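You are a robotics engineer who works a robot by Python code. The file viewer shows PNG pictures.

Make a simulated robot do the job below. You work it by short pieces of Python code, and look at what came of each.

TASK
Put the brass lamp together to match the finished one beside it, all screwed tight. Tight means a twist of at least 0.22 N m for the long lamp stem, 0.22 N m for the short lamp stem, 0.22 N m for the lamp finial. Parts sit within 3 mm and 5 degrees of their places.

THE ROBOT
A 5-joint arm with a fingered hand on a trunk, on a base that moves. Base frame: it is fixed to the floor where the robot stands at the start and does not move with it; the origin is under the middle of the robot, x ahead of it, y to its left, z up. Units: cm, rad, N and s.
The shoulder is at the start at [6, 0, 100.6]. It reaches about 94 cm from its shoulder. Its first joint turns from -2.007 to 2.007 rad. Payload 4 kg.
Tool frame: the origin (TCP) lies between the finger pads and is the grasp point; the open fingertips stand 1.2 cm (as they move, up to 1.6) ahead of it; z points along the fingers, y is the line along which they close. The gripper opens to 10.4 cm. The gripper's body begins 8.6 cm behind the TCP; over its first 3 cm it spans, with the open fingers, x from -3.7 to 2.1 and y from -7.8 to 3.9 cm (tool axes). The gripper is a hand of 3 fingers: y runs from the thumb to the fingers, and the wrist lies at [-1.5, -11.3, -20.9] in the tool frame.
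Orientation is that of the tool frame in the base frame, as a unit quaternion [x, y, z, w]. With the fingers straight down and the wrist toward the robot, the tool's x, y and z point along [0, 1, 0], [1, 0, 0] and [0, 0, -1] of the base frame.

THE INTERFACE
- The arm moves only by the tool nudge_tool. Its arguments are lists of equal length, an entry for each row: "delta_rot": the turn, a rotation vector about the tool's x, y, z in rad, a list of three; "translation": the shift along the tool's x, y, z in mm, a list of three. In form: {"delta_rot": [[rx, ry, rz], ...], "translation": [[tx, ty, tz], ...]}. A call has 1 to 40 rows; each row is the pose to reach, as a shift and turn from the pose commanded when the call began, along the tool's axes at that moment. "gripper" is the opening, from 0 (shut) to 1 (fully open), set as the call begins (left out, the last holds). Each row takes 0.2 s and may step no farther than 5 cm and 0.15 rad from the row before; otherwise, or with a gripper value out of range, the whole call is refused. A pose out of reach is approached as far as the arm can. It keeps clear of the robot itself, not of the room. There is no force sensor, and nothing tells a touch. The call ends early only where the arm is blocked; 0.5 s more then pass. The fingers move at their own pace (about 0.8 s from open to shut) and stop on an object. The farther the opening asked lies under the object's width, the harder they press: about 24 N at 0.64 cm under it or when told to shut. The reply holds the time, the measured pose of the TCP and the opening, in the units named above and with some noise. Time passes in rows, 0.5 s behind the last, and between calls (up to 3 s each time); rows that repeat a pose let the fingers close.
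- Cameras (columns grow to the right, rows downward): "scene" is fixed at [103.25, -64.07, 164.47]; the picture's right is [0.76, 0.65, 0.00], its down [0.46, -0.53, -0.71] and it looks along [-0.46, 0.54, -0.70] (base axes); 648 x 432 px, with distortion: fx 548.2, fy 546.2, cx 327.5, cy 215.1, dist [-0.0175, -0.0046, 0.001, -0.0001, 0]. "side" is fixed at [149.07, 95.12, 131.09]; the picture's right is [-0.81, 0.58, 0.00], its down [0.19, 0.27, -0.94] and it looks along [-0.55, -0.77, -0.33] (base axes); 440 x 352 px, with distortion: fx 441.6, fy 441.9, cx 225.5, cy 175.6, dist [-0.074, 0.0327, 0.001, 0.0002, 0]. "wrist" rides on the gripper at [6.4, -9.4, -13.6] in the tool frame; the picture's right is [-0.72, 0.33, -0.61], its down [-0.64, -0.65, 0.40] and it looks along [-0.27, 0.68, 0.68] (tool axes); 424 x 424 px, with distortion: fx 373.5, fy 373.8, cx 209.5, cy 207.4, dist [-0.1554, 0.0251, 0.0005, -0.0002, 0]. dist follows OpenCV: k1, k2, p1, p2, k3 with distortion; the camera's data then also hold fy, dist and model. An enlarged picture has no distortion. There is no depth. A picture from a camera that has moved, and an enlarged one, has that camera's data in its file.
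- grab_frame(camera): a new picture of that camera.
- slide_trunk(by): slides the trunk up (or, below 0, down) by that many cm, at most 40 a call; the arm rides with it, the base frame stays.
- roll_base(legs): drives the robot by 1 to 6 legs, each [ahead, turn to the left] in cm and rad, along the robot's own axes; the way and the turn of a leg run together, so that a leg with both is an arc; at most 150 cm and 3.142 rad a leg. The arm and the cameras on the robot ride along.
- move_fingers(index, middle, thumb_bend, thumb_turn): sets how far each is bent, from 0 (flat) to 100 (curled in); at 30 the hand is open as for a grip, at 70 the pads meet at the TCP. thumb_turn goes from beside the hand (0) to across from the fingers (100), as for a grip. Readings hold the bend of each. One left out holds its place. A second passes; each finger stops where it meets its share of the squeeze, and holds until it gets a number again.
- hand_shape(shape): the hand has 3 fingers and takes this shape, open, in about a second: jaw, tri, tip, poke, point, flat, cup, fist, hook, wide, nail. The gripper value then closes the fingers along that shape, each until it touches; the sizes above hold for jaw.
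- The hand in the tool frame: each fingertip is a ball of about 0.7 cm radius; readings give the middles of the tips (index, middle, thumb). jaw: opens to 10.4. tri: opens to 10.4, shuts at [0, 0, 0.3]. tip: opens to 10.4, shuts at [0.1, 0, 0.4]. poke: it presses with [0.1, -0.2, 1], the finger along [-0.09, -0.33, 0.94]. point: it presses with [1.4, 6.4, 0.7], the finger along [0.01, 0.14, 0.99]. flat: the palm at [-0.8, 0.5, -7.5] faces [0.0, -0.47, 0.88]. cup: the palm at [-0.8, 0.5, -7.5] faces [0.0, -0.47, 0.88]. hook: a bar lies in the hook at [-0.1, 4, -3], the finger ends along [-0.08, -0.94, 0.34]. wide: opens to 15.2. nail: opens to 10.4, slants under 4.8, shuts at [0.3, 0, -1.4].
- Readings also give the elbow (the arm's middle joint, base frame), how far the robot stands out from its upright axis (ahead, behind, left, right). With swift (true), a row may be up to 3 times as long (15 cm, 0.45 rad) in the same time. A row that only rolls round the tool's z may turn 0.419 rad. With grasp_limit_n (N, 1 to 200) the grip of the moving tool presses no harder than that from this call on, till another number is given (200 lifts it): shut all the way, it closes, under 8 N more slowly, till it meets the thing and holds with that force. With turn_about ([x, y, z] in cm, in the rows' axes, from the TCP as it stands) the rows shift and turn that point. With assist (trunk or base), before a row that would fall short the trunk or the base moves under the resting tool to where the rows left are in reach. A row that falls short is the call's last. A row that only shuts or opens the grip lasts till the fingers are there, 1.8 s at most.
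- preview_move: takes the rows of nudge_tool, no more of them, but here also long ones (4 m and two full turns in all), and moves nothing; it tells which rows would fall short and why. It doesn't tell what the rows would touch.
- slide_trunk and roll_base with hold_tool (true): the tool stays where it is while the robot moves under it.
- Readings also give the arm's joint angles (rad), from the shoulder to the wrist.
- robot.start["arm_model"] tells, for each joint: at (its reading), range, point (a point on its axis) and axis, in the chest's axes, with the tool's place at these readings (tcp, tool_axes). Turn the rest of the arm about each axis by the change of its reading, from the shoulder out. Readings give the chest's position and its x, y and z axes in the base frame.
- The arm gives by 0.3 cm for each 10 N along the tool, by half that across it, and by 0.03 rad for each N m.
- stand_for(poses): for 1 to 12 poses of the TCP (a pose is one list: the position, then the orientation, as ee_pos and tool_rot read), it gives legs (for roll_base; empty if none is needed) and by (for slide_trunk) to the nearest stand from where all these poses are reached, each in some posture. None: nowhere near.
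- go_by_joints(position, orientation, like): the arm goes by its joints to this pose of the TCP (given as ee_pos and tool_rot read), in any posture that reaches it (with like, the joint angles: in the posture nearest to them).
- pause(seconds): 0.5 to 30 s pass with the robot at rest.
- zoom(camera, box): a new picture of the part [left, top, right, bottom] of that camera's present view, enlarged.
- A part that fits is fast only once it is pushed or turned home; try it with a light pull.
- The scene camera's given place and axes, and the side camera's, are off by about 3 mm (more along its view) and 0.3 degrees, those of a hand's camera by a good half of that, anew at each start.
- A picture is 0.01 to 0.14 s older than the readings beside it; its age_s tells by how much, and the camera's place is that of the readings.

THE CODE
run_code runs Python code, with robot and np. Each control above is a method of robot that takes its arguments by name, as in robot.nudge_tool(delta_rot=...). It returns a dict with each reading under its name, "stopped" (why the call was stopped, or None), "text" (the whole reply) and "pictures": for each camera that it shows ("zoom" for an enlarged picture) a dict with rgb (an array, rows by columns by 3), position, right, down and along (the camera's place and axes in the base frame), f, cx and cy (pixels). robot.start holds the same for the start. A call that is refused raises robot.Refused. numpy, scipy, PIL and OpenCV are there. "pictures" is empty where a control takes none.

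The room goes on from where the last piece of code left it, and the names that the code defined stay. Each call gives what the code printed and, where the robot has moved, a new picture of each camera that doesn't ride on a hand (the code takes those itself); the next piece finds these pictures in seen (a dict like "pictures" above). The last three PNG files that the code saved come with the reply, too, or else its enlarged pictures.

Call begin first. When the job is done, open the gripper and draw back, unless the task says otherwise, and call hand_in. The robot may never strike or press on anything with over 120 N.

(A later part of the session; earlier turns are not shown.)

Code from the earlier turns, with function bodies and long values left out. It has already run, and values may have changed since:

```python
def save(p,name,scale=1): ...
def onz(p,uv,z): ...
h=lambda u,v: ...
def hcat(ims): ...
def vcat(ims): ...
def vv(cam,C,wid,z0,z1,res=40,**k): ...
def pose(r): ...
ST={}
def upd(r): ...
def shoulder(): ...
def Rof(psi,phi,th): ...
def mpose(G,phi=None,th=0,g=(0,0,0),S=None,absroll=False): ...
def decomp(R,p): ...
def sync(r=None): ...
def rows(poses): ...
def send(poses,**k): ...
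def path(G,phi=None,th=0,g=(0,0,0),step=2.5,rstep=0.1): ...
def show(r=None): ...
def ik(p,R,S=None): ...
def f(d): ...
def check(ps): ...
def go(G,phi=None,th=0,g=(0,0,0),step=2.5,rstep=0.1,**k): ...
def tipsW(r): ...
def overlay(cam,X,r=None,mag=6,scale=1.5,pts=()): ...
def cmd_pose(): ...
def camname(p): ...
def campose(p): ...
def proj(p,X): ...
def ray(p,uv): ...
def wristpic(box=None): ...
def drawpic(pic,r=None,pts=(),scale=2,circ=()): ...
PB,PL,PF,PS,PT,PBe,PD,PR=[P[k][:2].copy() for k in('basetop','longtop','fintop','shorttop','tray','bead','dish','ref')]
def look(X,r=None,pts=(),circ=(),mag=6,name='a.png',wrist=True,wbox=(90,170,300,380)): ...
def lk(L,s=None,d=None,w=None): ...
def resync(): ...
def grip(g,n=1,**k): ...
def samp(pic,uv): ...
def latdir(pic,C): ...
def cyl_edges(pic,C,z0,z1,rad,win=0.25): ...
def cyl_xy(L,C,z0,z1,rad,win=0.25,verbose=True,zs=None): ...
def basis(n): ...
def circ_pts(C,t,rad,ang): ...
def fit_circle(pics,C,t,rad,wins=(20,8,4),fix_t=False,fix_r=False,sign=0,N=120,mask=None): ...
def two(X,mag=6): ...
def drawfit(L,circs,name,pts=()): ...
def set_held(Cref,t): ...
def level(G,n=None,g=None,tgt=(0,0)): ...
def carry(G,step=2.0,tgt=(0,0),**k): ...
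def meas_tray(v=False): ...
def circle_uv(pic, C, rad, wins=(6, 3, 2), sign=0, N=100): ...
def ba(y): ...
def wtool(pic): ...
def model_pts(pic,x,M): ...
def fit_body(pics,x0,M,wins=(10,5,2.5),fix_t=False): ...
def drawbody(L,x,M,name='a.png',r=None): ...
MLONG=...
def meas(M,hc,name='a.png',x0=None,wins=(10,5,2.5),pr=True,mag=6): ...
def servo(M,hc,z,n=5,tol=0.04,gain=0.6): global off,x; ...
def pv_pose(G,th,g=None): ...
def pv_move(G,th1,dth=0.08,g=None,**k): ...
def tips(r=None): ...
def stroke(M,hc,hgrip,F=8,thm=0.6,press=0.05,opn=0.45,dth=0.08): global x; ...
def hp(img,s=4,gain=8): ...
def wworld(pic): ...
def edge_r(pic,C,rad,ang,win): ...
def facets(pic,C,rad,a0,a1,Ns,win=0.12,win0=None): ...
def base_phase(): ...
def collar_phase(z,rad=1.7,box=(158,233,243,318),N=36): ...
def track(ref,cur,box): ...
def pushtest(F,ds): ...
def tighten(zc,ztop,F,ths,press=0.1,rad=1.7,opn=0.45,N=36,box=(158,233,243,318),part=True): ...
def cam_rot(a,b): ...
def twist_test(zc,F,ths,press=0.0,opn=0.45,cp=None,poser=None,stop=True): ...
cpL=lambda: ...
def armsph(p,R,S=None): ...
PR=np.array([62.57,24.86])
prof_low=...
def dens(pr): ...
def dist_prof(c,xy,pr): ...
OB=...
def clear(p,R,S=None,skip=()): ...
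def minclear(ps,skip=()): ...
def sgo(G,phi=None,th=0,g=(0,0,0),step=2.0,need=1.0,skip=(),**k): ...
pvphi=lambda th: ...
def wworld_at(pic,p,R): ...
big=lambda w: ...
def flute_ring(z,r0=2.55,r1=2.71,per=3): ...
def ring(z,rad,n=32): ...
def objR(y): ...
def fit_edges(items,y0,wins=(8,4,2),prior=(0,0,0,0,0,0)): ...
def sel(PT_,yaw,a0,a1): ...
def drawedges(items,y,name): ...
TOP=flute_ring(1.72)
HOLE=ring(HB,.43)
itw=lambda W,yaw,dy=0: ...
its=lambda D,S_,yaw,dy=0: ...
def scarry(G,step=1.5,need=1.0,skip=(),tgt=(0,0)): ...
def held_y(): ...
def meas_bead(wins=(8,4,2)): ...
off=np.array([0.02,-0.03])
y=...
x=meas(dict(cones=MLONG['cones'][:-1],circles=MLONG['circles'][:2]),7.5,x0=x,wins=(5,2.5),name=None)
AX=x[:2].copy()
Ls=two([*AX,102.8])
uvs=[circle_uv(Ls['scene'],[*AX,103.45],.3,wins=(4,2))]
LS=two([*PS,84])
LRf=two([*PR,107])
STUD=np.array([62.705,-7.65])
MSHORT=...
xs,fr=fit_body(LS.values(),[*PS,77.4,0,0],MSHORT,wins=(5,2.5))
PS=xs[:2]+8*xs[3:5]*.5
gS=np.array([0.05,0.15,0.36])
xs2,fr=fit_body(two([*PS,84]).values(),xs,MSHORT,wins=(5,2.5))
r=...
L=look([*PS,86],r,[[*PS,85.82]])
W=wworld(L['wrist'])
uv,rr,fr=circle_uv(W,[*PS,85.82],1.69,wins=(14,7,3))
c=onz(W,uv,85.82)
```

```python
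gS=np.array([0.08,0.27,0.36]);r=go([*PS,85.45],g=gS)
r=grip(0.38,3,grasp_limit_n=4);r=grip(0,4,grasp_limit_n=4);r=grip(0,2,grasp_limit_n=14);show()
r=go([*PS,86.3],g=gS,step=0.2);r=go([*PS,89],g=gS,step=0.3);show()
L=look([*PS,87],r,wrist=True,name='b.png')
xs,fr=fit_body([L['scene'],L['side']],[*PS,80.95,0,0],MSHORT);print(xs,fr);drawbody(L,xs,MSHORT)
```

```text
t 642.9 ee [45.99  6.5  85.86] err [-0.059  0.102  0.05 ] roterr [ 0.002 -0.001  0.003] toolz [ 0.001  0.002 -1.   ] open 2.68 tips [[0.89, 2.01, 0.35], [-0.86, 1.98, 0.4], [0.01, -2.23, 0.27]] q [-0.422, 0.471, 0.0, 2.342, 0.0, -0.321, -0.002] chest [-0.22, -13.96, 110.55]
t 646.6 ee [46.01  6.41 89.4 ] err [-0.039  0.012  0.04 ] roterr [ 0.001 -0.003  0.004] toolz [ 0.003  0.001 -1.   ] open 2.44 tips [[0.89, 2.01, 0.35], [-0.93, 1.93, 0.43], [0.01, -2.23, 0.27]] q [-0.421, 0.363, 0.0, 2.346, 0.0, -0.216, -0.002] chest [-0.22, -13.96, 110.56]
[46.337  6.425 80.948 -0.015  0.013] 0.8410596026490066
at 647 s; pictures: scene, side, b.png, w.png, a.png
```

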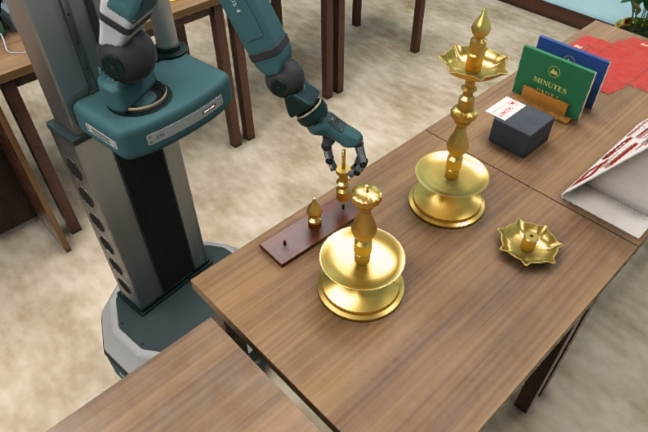

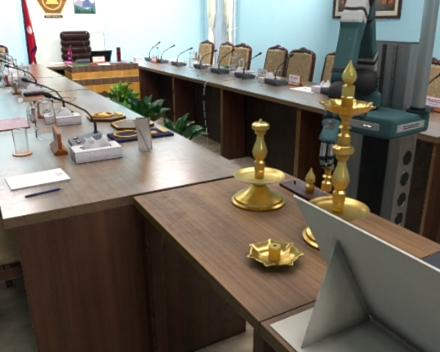

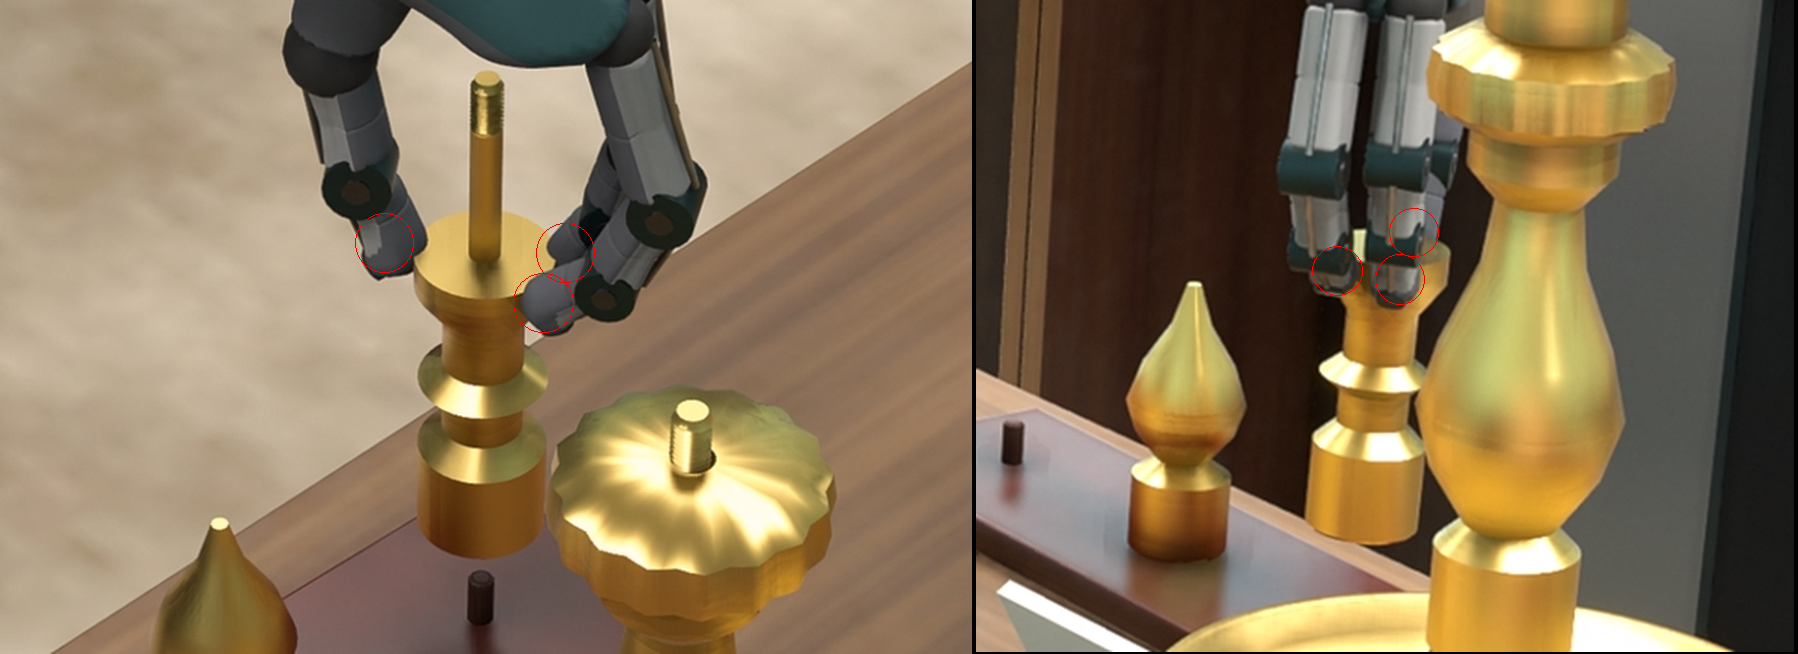

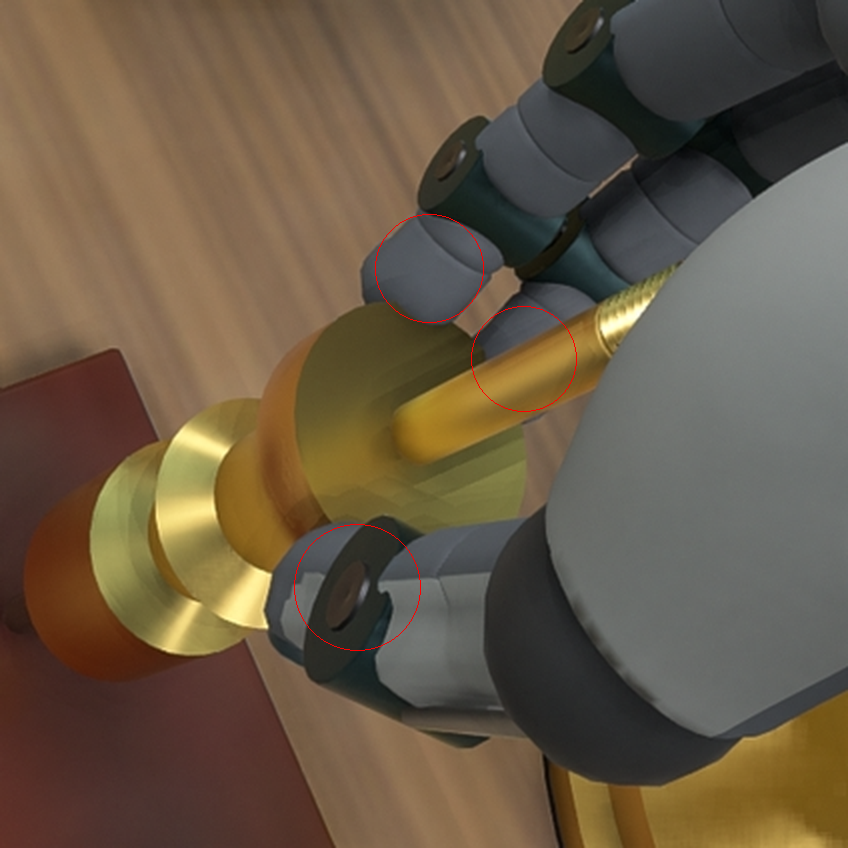

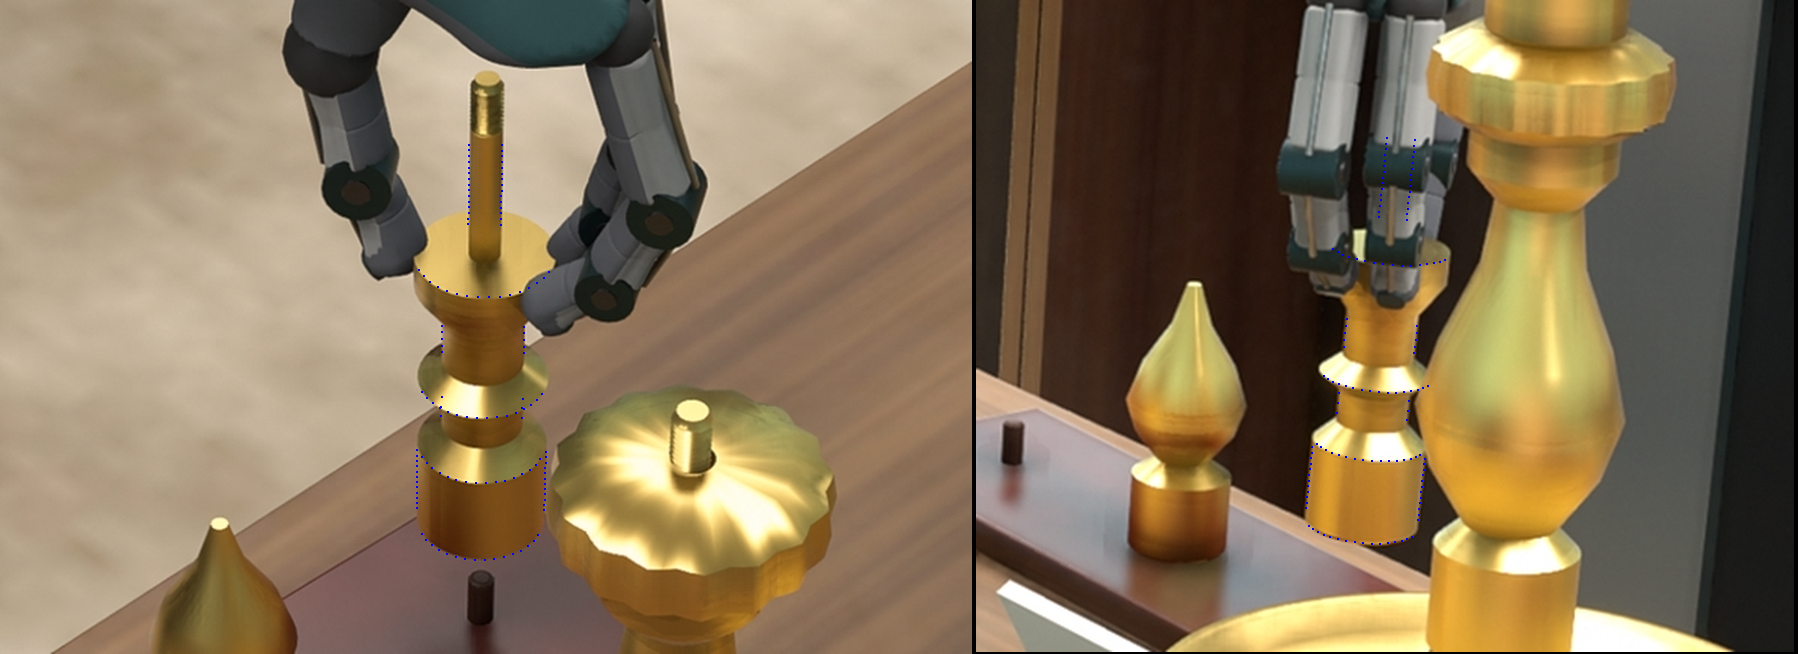

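```python
set_held(xs[:3],xs[3:5]);del OB['short']
scarry([*PS,106]);r=scarry([*STUD,106]);resync()
x=meas(MSHORT,4.5);set_held(x[:3],x[3:5])
r=carry([*STUD,104.1],step=0.4);x=meas(MSHORT,4.5);show()
off=np.zeros(2);servo(MSHORT,4.5,103.65)
```

```text
clear {'new': (15.3, 7), 'ref': (13.5, 7), 'fin': (11.2, 8)}
clear {'new': (15.7, 8), 'ref': (16.1, 7), 'fin': (33.2, 8)}
resync [ 62.534  -7.695 114.355] [-0.114 -0.005  0.015] [ 0.08   0.637  0.031 -0.   ]
bottom [ 62.543  -7.539 105.828] off [-0.162  0.111] tilt [ 0.006 -0.006] exp [ 62.727  -7.628 105.941] 0.92
bottom [ 62.699  -7.72  104.05 ] off [-0.006 -0.07 ] tilt [0.001 0.003] exp [ 62.705  -7.65  104.1  ] 0.88
t 655.6 ee [ 62.56  -7.85 112.77] err [-0.086 -0.097  0.142] roterr [-0.003 -0.001  0.004] toolz [-0.003  0.008 -1.   ] open 2.41 tips [[0.89, 2.01, 0.35], [-0.93, 1.93, 0.43], [0.01, -2.23, 0.27]] q [-0.068, 0.23, 0.0, 1.703, 0.0, 0.564, 0.014] chest [-0.2, -13.97, 110.55]
bottom [ 62.688  -7.57  103.558] off [-0.017  0.08 ] tilt [ 0.001 -0.002] exp [ 62.709  -7.608 103.65 ] 0.85
bottom [ 62.734  -7.585 103.547] off [0.029 0.065] tilt [ 0.001 -0.001] exp [ 62.719  -7.656 103.65 ] 0.87
bottom [ 62.681  -7.601 103.516] off [-0.024  0.049] tilt [-0.002 -0.   ] exp [ 62.702  -7.695 103.65 ] 0.81
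bottom [ 62.776  -7.701 103.52 ] off [ 0.071 -0.051] tilt [-0.003  0.002] exp [ 62.716  -7.724 103.65 ] 0.85
bottom [ 62.64   -7.651 103.489] off [-0.065 -0.001] tilt [-0.002 -0.003] exp [ 62.674  -7.694 103.65 ] 0.81
at 659 s; pictures: scene, side, a.png
```

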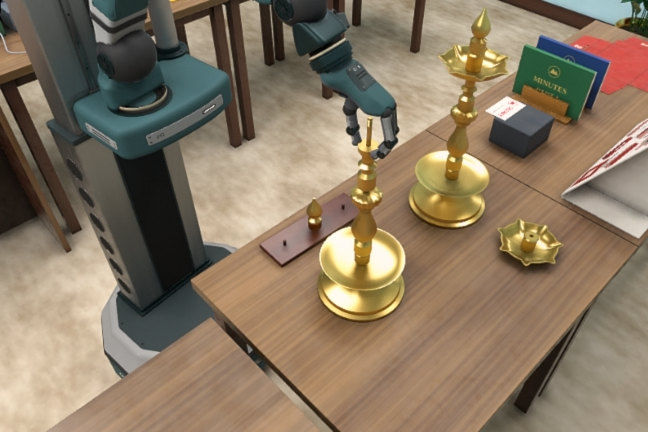

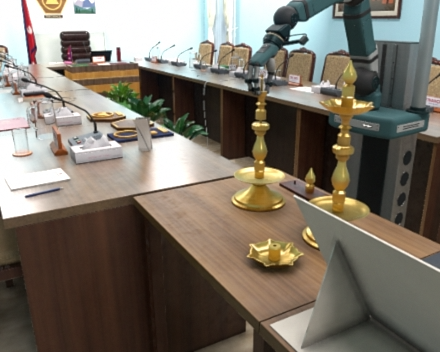

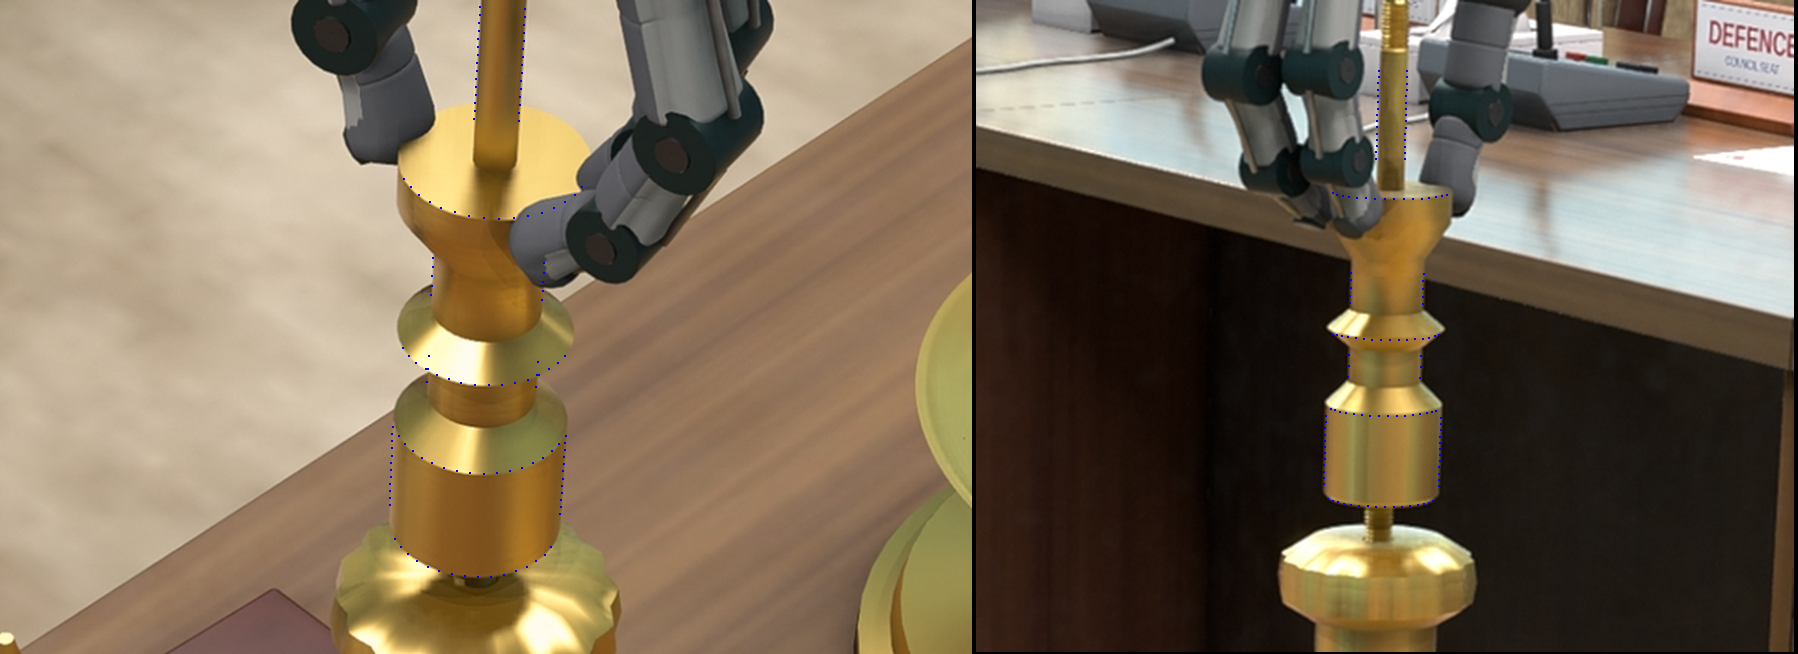

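```python
for z in [103.5,103.3,103.1,102.9,102.7,102.5]:
    servo(MSHORT,4.5,z,1,gain=0.4)
    if x[2]-z>0.2: break
show()
xr=meas(MSHORT,4.5,x0=[*PR,102.4,0,0],name='b.png')
```

```text
bottom [ 62.657  -7.663 103.498] off [-0.048 -0.013] tilt [-0.002 -0.003] exp [ 62.7    -7.693 103.5  ] 0.85
bottom [ 62.771  -7.659 103.227] off [ 0.066 -0.009] tilt [ 0.003 -0.01 ] exp [ 62.719  -7.688 103.3  ] 0.87
bottom [ 62.769  -7.661 103.039] off [ 0.064 -0.011] tilt [ 0.003 -0.007] exp [ 62.692  -7.684 103.1  ] 0.87
bottom [ 62.71   -7.643 102.786] off [0.005 0.007] tilt [ 0.002 -0.002] exp [ 62.667  -7.68  102.9  ] 0.85
bottom [ 62.703  -7.639 102.782] off [-0.002  0.011] tilt [ 0.002 -0.002] exp [ 62.665  -7.683 102.7  ] 0.83
bottom [ 62.709  -7.651 102.784] off [ 0.004 -0.001] tilt [ 0.001 -0.002] exp [ 62.666  -7.687 102.5  ] 0.88
t 663.2 ee [ 62.66  -7.76 111.38] err [0.053 0.03  0.352] roterr [-0.004 -0.003  0.003] toolz [-0.002  0.007 -1.   ] open 2.43 tips [[0.85, 1.89, 0.38], [-0.94, 1.8, 0.34], [0.03, -2.28, 0.35]] q [-0.068, 0.244, 0.0, 1.726, 0.0, 0.527, 0.012] chest [-0.26, -13.93, 110.57]
bottom [ 62.571  24.864 102.39 ] off [-0.134 32.514] tilt [ 0.002 -0.003] exp [ 62.57  24.86 102.4 ] 0.7
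at 663 s; pictures: scene, side, a.png, b.png
```

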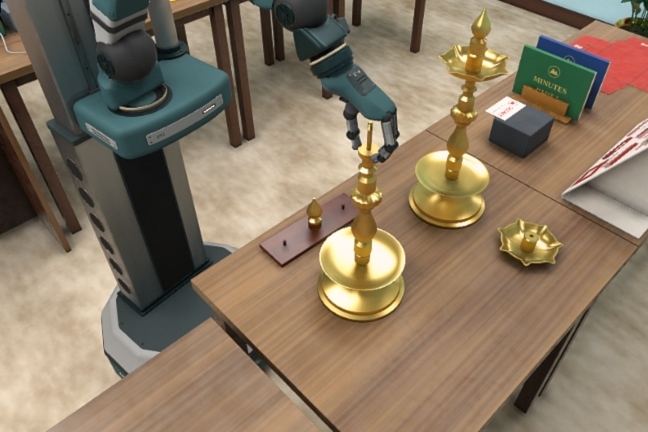

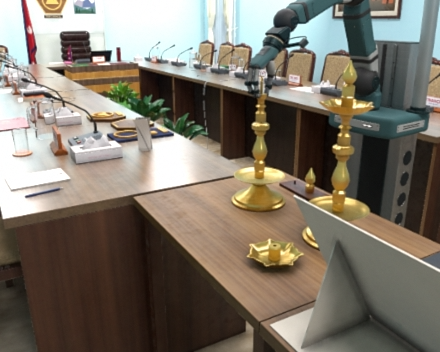

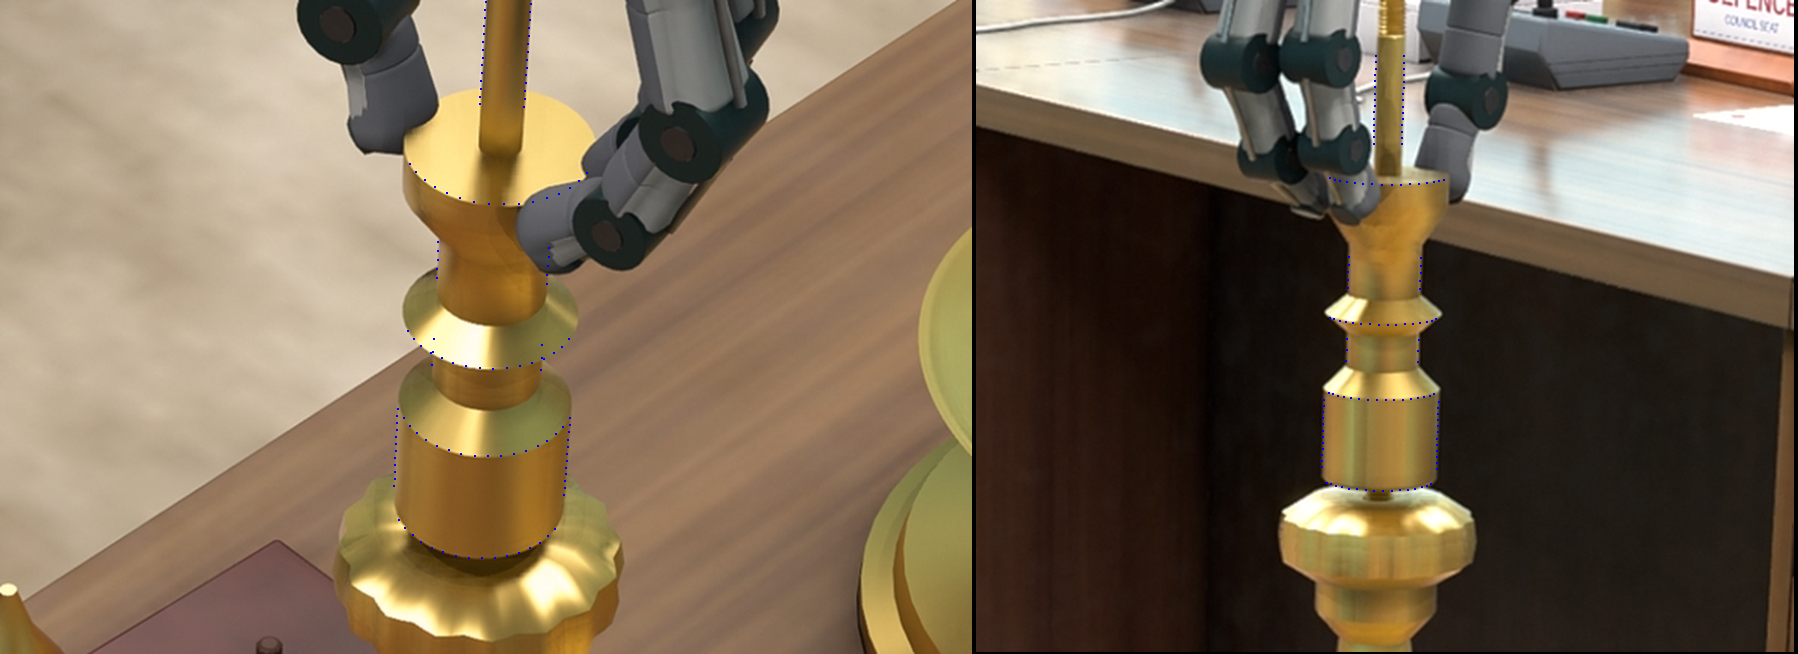

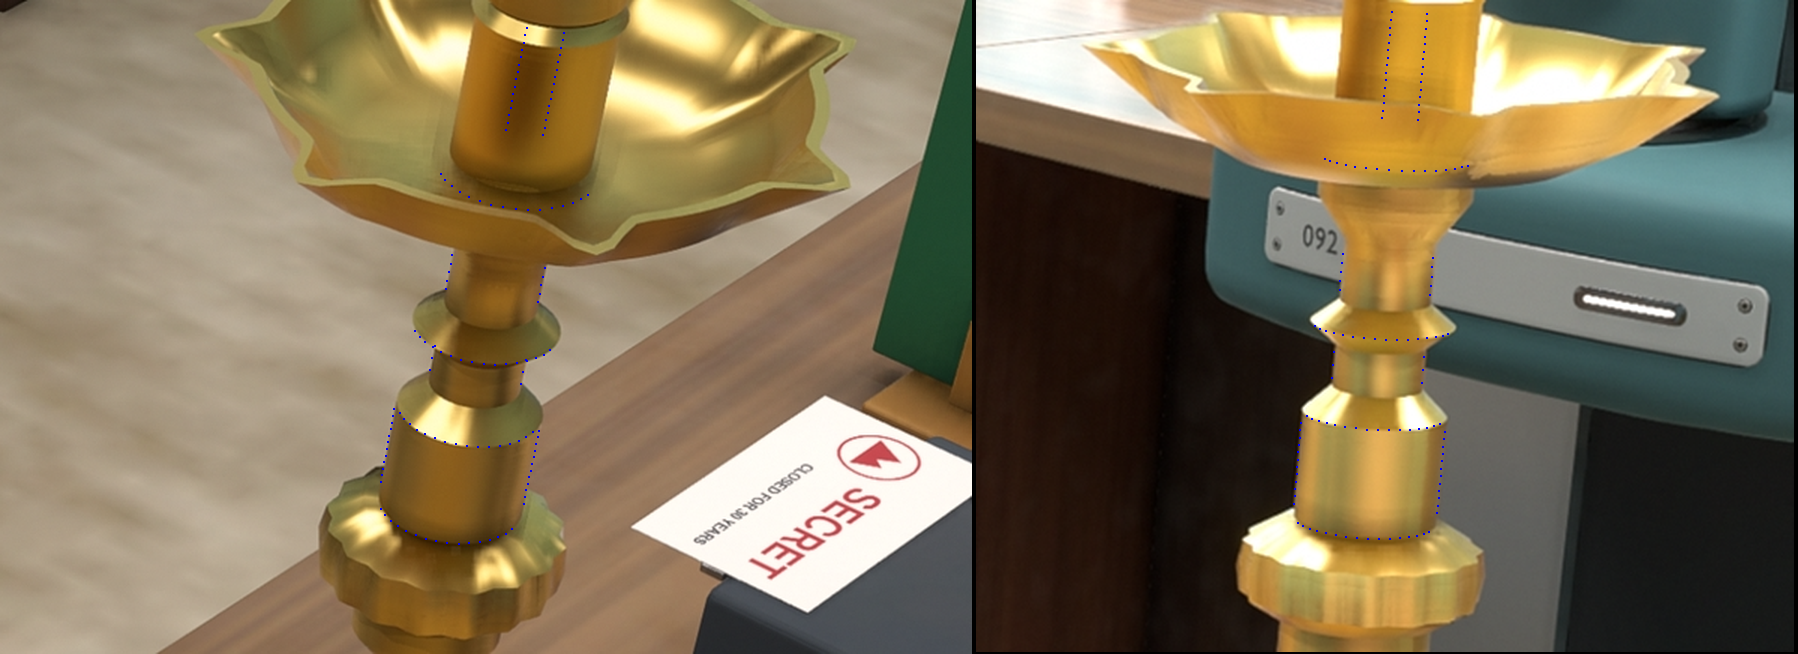

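```python
r=carry([*(STUD+off),102.78],step=0.15)
r=grip(0,2,grasp_limit_n=3);r=grip(0.35,4);x=meas(MSHORT,4.5,x0=x)
assert np.linalg.norm(x[3:5])<0.02
r=grip(0.45,3);x=meas(MSHORT,4.5,x0=x);AX=x[:2]+8*x[3:5]*0.5;resync()
gP=np.array([0.08,0.17,0.36])
def stroke(M,hc,hgrip,F=8,thm=0.6,press=0.05,opn=0.45,dth=0.08,rs=False):
    global x
    zc=x[2]+hgrip
    grip(opn,2)
    if rs: resync()
    pv_move([*AX,zc],-thm,0.12)
    r0=grip(0,3,grasp_limit_n=F)
    r1=pv_move([*AX,zc-press],thm,dth)
    x=meas(M,hc,x0=x,pr=False,wins=(5,2.5))
    print('z %.3f'%x[2],'off',x[:2]-AX,'tilt',x[3:5],tips(r0),tips(r1),'q6',r1['joint angles'][6])
    return x
for i in range(8):
    stroke(MSHORT,4.5,8.03,rs=(i%4==3))
    if np.linalg.norm(x[:2]-AX)>0.15 or np.linalg.norm(x[3:5])>0.02: break
```

```text
bottom [ 62.707  -7.646 102.781] off [0.002 0.004] tilt [ 0.001 -0.002] exp [ 62.709  -7.651 102.784] 0.89
bottom [ 62.707  -7.646 102.782] off [0.002 0.004] tilt [ 0.001 -0.002] exp [ 62.707  -7.646 102.781] 0.89
resync [ 62.547  -7.822 111.319] [0.143 0.012 0.011] [ 0.079  0.643  0.02  -0.   ]
z 102.768 off [-0.002  0.006] tilt [-0.    -0.002] [[0.86, 2.19, 0.39], [-0.98, 1.98, 0.35], [0.01, -2.19, 0.37]] [[0.86, 2.19, 0.39], [-0.93, 2.01, 0.28], [0.0, -2.11, 0.3]] q6 0.599
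z 102.754 off [-0.003  0.004] tilt [-0.    -0.002] [[0.87, 1.96, 0.36], [-0.81, 2.0, 0.38], [0.03, -2.27, 0.3]] [[0.87, 1.96, 0.36], [-0.89, 1.91, 0.36], [-0.07, -2.17, 0.36]] q6 0.6
z 102.734 off [-0.005  0.009] tilt [-0.001 -0.002] [[0.9, 2.02, 0.43], [-0.92, 2.09, 0.32], [0.01, -2.25, 0.3]] [[0.9, 2.02, 0.43], [-0.9, 2.0, 0.28], [-0.02, -2.17, 0.31]] q6 0.6
resync [ 62.526  -7.763 111.025] [ 0.054 -0.047 -0.015] [ 0.051  0.74   0.6   -0.001]
z 102.713 off [-0.004  0.01 ] tilt [-0.002 -0.003] [[0.88, 2.08, 0.38], [-0.81, 2.07, 0.35], [-0.04, -2.28, 0.32]] [[0.91, 1.98, 0.34], [-0.81, 1.99, 0.35], [0.09, -2.15, 0.13]] q6 0.599
z 102.699 off [-0.01   0.014] tilt [-0.002 -0.004] [[0.87, 2.06, 0.46], [-0.92, 2.14, 0.37], [0.02, -2.29, 0.31]] [[0.87, 2.06, 0.46], [-0.82, 2.08, 0.34], [0.12, -2.11, 0.27]] q6 0.6
z 102.680 off [-0.01   0.006] tilt [-0.001 -0.003] [[1.0, 1.97, 0.47], [-0.79, 2.13, 0.28], [0.03, -2.16, 0.29]] [[0.88, 2.03, 0.51], [-0.89, 1.98, 0.33], [0.13, -2.2, 0.29]] q6 0.6
z 102.659 off [-0.016  0.019] tilt [-0.002 -0.004] [[0.86, 2.13, 0.36], [-0.98, 2.02, 0.5], [0.0, -2.22, 0.3]] [[0.85, 2.12, 0.41], [-0.9, 1.9, 0.35], [0.02, -2.13, 0.22]] q6 0.6
resync [ 62.464  -7.787 111.018] [ 0.016  0.157 -0.078] [ 0.051  0.74   0.6   -0.   ]
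z 102.645 off [-0.008  0.01 ] tilt [-0.001 -0.004] [[0.9, 2.07, 0.37], [-0.89, 2.02, 0.36], [0.01, -2.31, 0.31]] [[0.9, 2.07, 0.37], [-0.89, 2.02, 0.36], [0.06, -2.28, 0.26]] q6 0.599
at 740 s; pictures: scene, side, a.png
```

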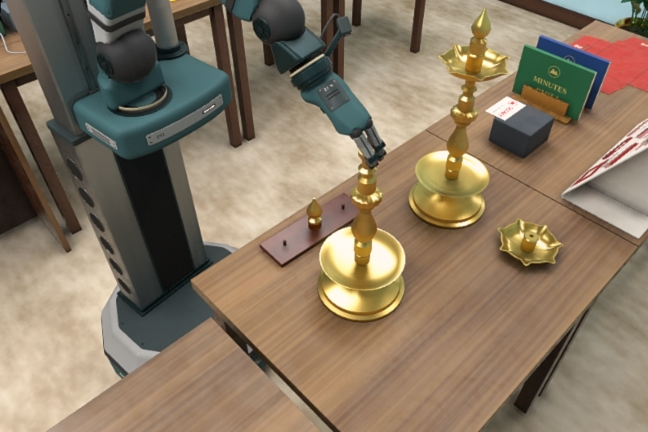

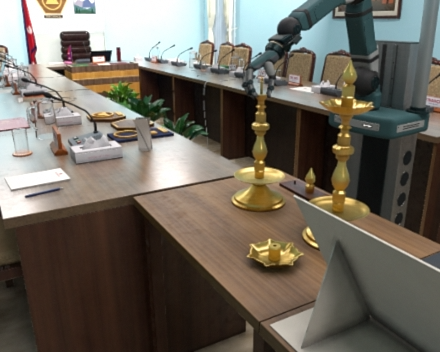

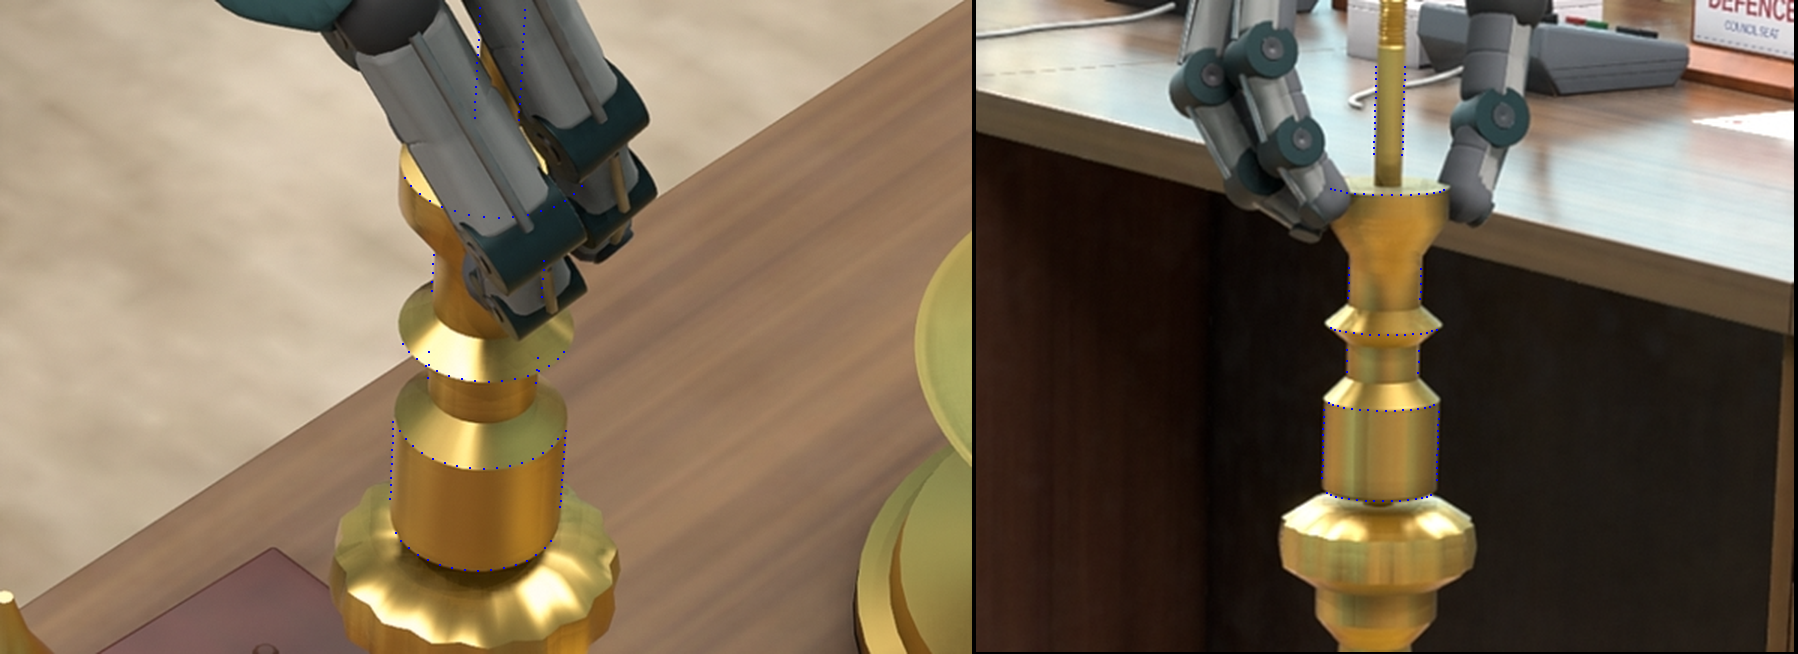

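```python
for i in range(14):
    stroke(MSHORT,4.5,8.03,rs=(i%5==4))
    if np.linalg.norm(x[:2]-AX)>0.15 or np.linalg.norm(x[3:5])>0.02: break
```

```text
z 102.628 off [-0.009  0.02 ] tilt [-0.001 -0.004] [[0.9, 2.23, 0.44], [-0.88, 2.0, 0.44], [0.04, -2.2, 0.34]] [[0.93, 2.16, 0.41], [-1.07, 1.99, 0.47], [0.06, -2.06, 0.31]] q6 0.599
z 102.609 off [-0.006  0.012] tilt [-0.002 -0.004] [[0.91, 2.05, 0.4], [-0.87, 1.95, 0.4], [-0.01, -2.26, 0.34]] [[0.91, 2.05, 0.4], [-0.92, 2.0, 0.37], [-0.01, -2.26, 0.34]] q6 0.597
z 102.593 off [-0.009  0.008] tilt [-0.001 -0.002] [[0.9, 2.11, 0.41], [-0.91, 2.03, 0.5], [-0.02, -2.19, 0.26]] [[0.94, 1.95, 0.4], [-0.89, 1.95, 0.32], [-0.02, -2.19, 0.26]] q6 0.599
z 102.576 off [-0.01   0.007] tilt [-0.    -0.002] [[0.97, 2.15, 0.47], [-0.92, 1.96, 0.38], [-0.05, -2.23, 0.36]] [[0.95, 1.95, 0.53], [-0.77, 2.01, 0.39], [-0.05, -2.23, 0.36]] q6 0.599
resync [ 62.522  -7.822 110.884] [-0.002 -0.008  0.096] [0.05  0.74  0.599 0.001]
z 102.561 off [-0.014  0.008] tilt [-0.001 -0.004] [[0.92, 2.08, 0.45], [-0.85, 2.01, 0.34], [0.05, -2.22, 0.36]] [[1.02, 1.92, 0.51], [-0.85, 2.01, 0.34], [0.05, -2.22, 0.36]] q6 0.599
z 102.542 off [-0.009  0.016] tilt [-0.002 -0.004] [[0.89, 2.13, 0.41], [-0.98, 2.04, 0.37], [0.02, -2.3, 0.34]] [[0.91, 1.95, 0.4], [-0.88, 2.01, 0.35], [-0.09, -2.1, 0.3]] q6 0.6
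z 102.524 off [-0.015  0.011] tilt [-0.001 -0.003] [[0.94, 2.1, 0.41], [-0.82, 2.13, 0.52], [-0.07, -2.19, 0.25]] [[0.94, 2.1, 0.41], [-0.85, 1.95, 0.35], [-0.07, -2.19, 0.25]] q6 0.597
z 102.506 off [-0.01   0.023] tilt [-0.003 -0.006] [[0.89, 2.21, 0.4], [-0.89, 2.03, 0.43], [-0.02, -2.07, 0.26]] [[0.89, 2.12, 0.44], [-0.91, 2.08, 0.29], [0.05, -2.06, 0.31]] q6 0.599
z 102.489 off [-0.01   0.009] tilt [-0.001 -0.003] [[0.93, 2.02, 0.45], [-0.93, 1.99, 0.41], [0.04, -2.3, 0.29]] [[0.99, 1.98, 0.35], [-0.93, 1.99, 0.41], [0.04, -2.22, 0.3]] q6 0.597
resync [ 62.46   -7.763 110.836] [-0.01  -0.007  0.014] [ 0.051  0.74   0.601 -0.001]
z 102.469 off [-0.012  0.022] tilt [-0.003 -0.005] [[0.9, 2.11, 0.4], [-0.9, 1.96, 0.41], [0.05, -2.35, 0.3]] [[0.85, 2.07, 0.45], [-0.95, 1.99, 0.32], [-0.06, -2.14, 0.31]] q6 0.599
z 102.456 off [-0.011  0.005] tilt [-0.001 -0.003] [[0.86, 1.99, 0.39], [-0.92, 2.14, 0.29], [0.0, -2.2, 0.31]] [[0.86, 1.99, 0.39], [-0.92, 2.06, 0.33], [0.0, -2.2, 0.31]] q6 0.597
z 102.429 off [-0.018  0.024] tilt [-0.001 -0.004] [[0.86, 2.25, 0.42], [-0.85, 2.04, 0.4], [0.06, -2.2, 0.29]] [[0.92, 2.07, 0.45], [-0.89, 2.08, 0.27], [0.07, -1.99, 0.22]] q6 0.599
z 102.415 off [-0.015  0.016] tilt [-0.001 -0.003] [[0.92, 2.05, 0.51], [-0.88, 2.04, 0.34], [-0.02, -2.29, 0.36]] [[0.85, 1.92, 0.55], [-0.89, 2.01, 0.35], [0.03, -2.22, 0.27]] q6 0.602
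z 102.399 off [-0.016  0.017] tilt [-0.001 -0.003] [[0.88, 1.97, 0.41], [-0.92, 1.91, 0.44], [0.01, -2.37, 0.3]] [[0.88, 1.97, 0.41], [-0.92, 1.91, 0.44], [0.03, -2.38, 0.2]] q6 0.599
at 871 s; pictures: scene, side, a.png
```

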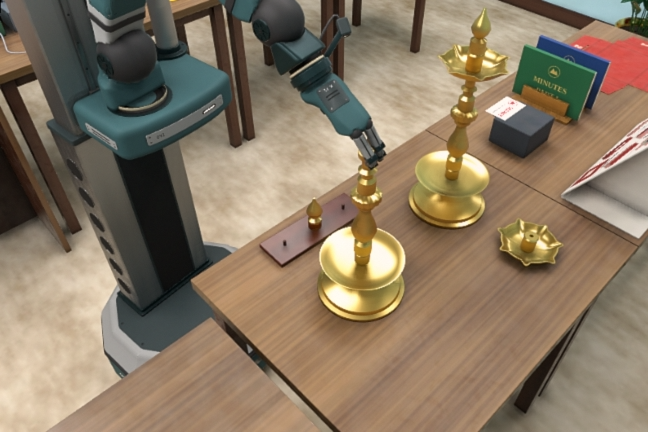

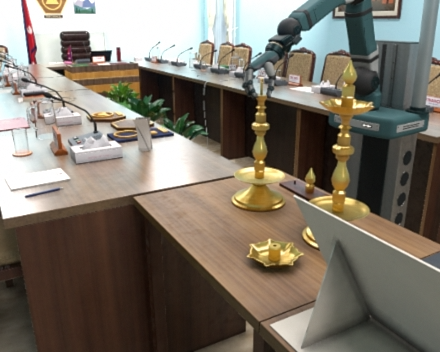

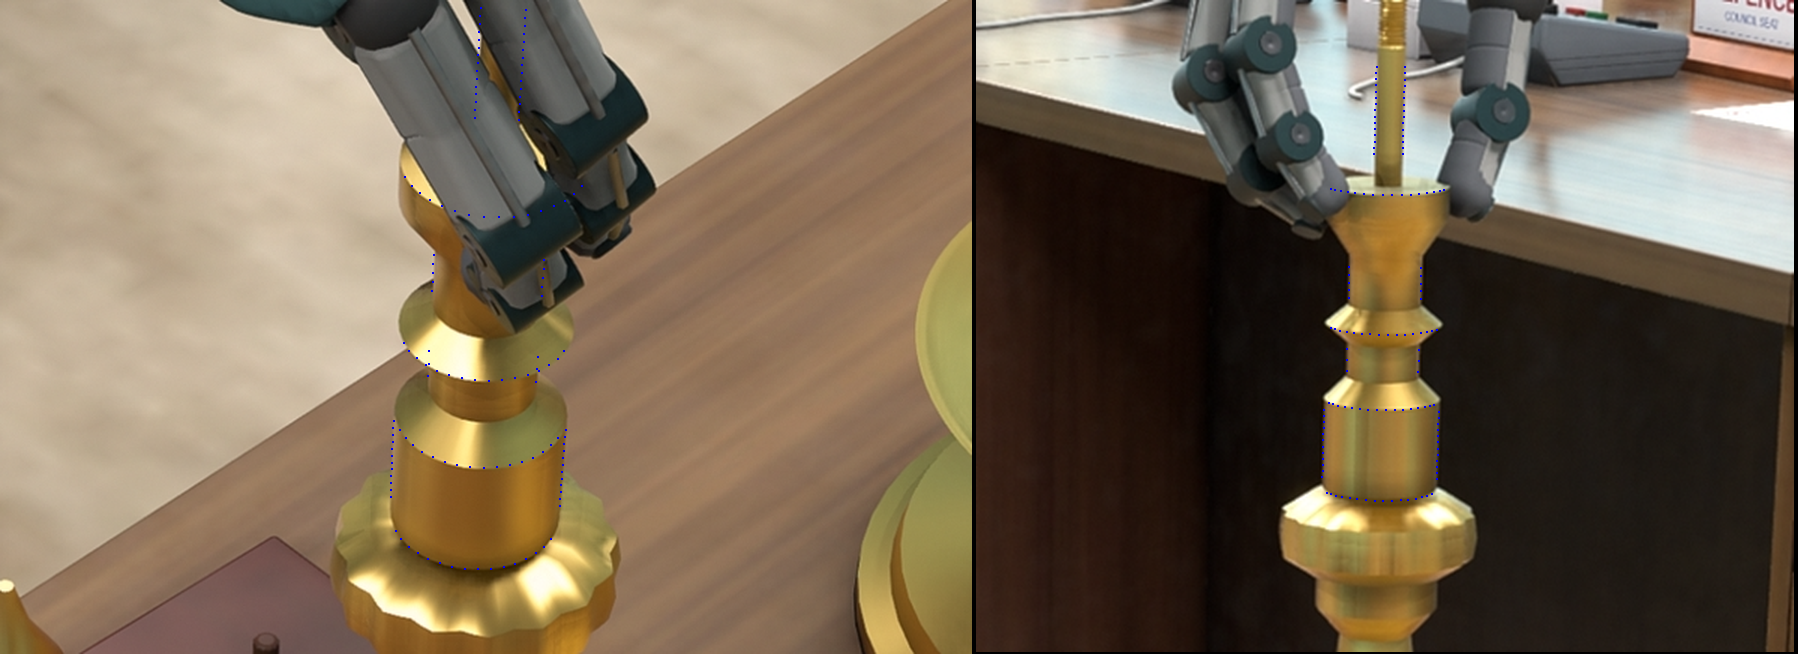

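```python
zs=[x[2]]
for i in range(11):
    stroke(MSHORT,4.5,8.03,rs=(i%5==0));zs.append(x[2])
    if np.linalg.norm(x[:2]-AX)>0.12 or np.linalg.norm(x[3:5])>0.015: print('moved');break
    if len(zs)>2 and zs[-3]-zs[-1]<0.016: print('stalled');break
grip(0.45,3);r=pv_move([*AX,x[2]+8.03],0,0.1);x=meas(MSHORT,4.5,x0=x,wins=(5,2.5))
w=wworld(wristpic((158,233,243,318)));print(facets(w,[*AX,x[2]+8.42],1.69,-10,160,[24,28,32,36,40,48],0.05,0.5),base_phase());save(w,'w.png',2)
```

```text
resync [ 62.464  -7.777 110.757] [-0.064  0.107 -0.067] [0.049 0.74  0.599 0.001]
z 102.377 off [-0.02  0.03] tilt [-0.002 -0.005] [[0.82, 2.16, 0.39], [-0.9, 2.0, 0.39], [0.01, -2.21, 0.34]] [[0.9, 2.05, 0.37], [-0.93, 2.03, 0.32], [0.04, -2.3, 0.2]] q6 0.6
z 102.358 off [-0.018  0.029] tilt [-0.001 -0.004] [[0.9, 2.2, 0.39], [-0.96, 2.11, 0.34], [0.01, -2.1, 0.33]] [[0.91, 2.05, 0.35], [-0.97, 2.08, 0.34], [0.13, -2.04, 0.31]] q6 0.597
z 102.343 off [-0.014  0.015] tilt [-0.001 -0.003] [[0.79, 2.12, 0.5], [-0.79, 1.99, 0.47], [0.0, -2.21, 0.24]] [[0.87, 1.96, 0.35], [-1.0, 1.84, 0.33], [0.13, -2.18, 0.34]] q6 0.6
z 102.320 off [-0.024  0.026] tilt [-0.001 -0.004] [[0.89, 2.05, 0.32], [-0.8, 1.98, 0.37], [-0.01, -2.35, 0.35]] [[0.89, 2.05, 0.32], [-0.94, 1.85, 0.28], [-0.02, -2.24, 0.24]] q6 0.602
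z 102.303 off [-0.013  0.026] tilt [-0.002 -0.005] [[0.93, 2.05, 0.4], [-0.85, 2.04, 0.42], [-0.02, -2.19, 0.33]] [[0.93, 2.05, 0.4], [-0.89, 2.08, 0.25], [0.14, -2.19, 0.26]] q6 0.599
resync [ 62.519  -7.817 110.608] [-0.069  0.057  0.052] [0.048 0.74  0.599 0.001]
z 102.280 off [-0.015  0.023] tilt [-0.001 -0.004] [[0.82, 2.07, 0.43], [-0.87, 2.06, 0.37], [0.03, -2.17, 0.3]] [[0.88, 2.02, 0.36], [-0.84, 2.11, 0.25], [0.03, -2.17, 0.3]] q6 0.604
z 102.270 off [-0.014  0.019] tilt [-0.002 -0.004] [[0.92, 2.08, 0.45], [-0.89, 2.1, 0.44], [-0.02, -2.16, 0.29]] [[0.92, 2.08, 0.45], [-0.79, 2.1, 0.34], [-0.02, -2.16, 0.29]] q6 0.597
z 102.267 off [-0.016  0.019] tilt [-0.002 -0.004] [[0.93, 2.06, 0.41], [-0.86, 1.99, 0.35], [0.03, -2.19, 0.26]] [[0.93, 2.01, 0.41], [-0.8, 2.23, 0.45], [-0.03, -2.06, 0.27]] q6 0.595
stalled
bottom [ 62.691  -7.637 102.282] off [-0.014  0.013] tilt [ 0.001 -0.002] exp [ 62.696  -7.636 102.267] 0.9
{24: (0.0004, 2.23, 0.0025), 28: (0.0004, -1.42, 0.0024), 32: (0.0003, -1.95, 0.0024), 36: (0.0026, 0.85, 0.001), 40: (0.0004, 3.7, 0.0025), 48: (0.0003, 0.52, 0.0025)} (0.0075, -0.53, 0.0028)
at 949 s; pictures: scene, side, a.png, w.png
```

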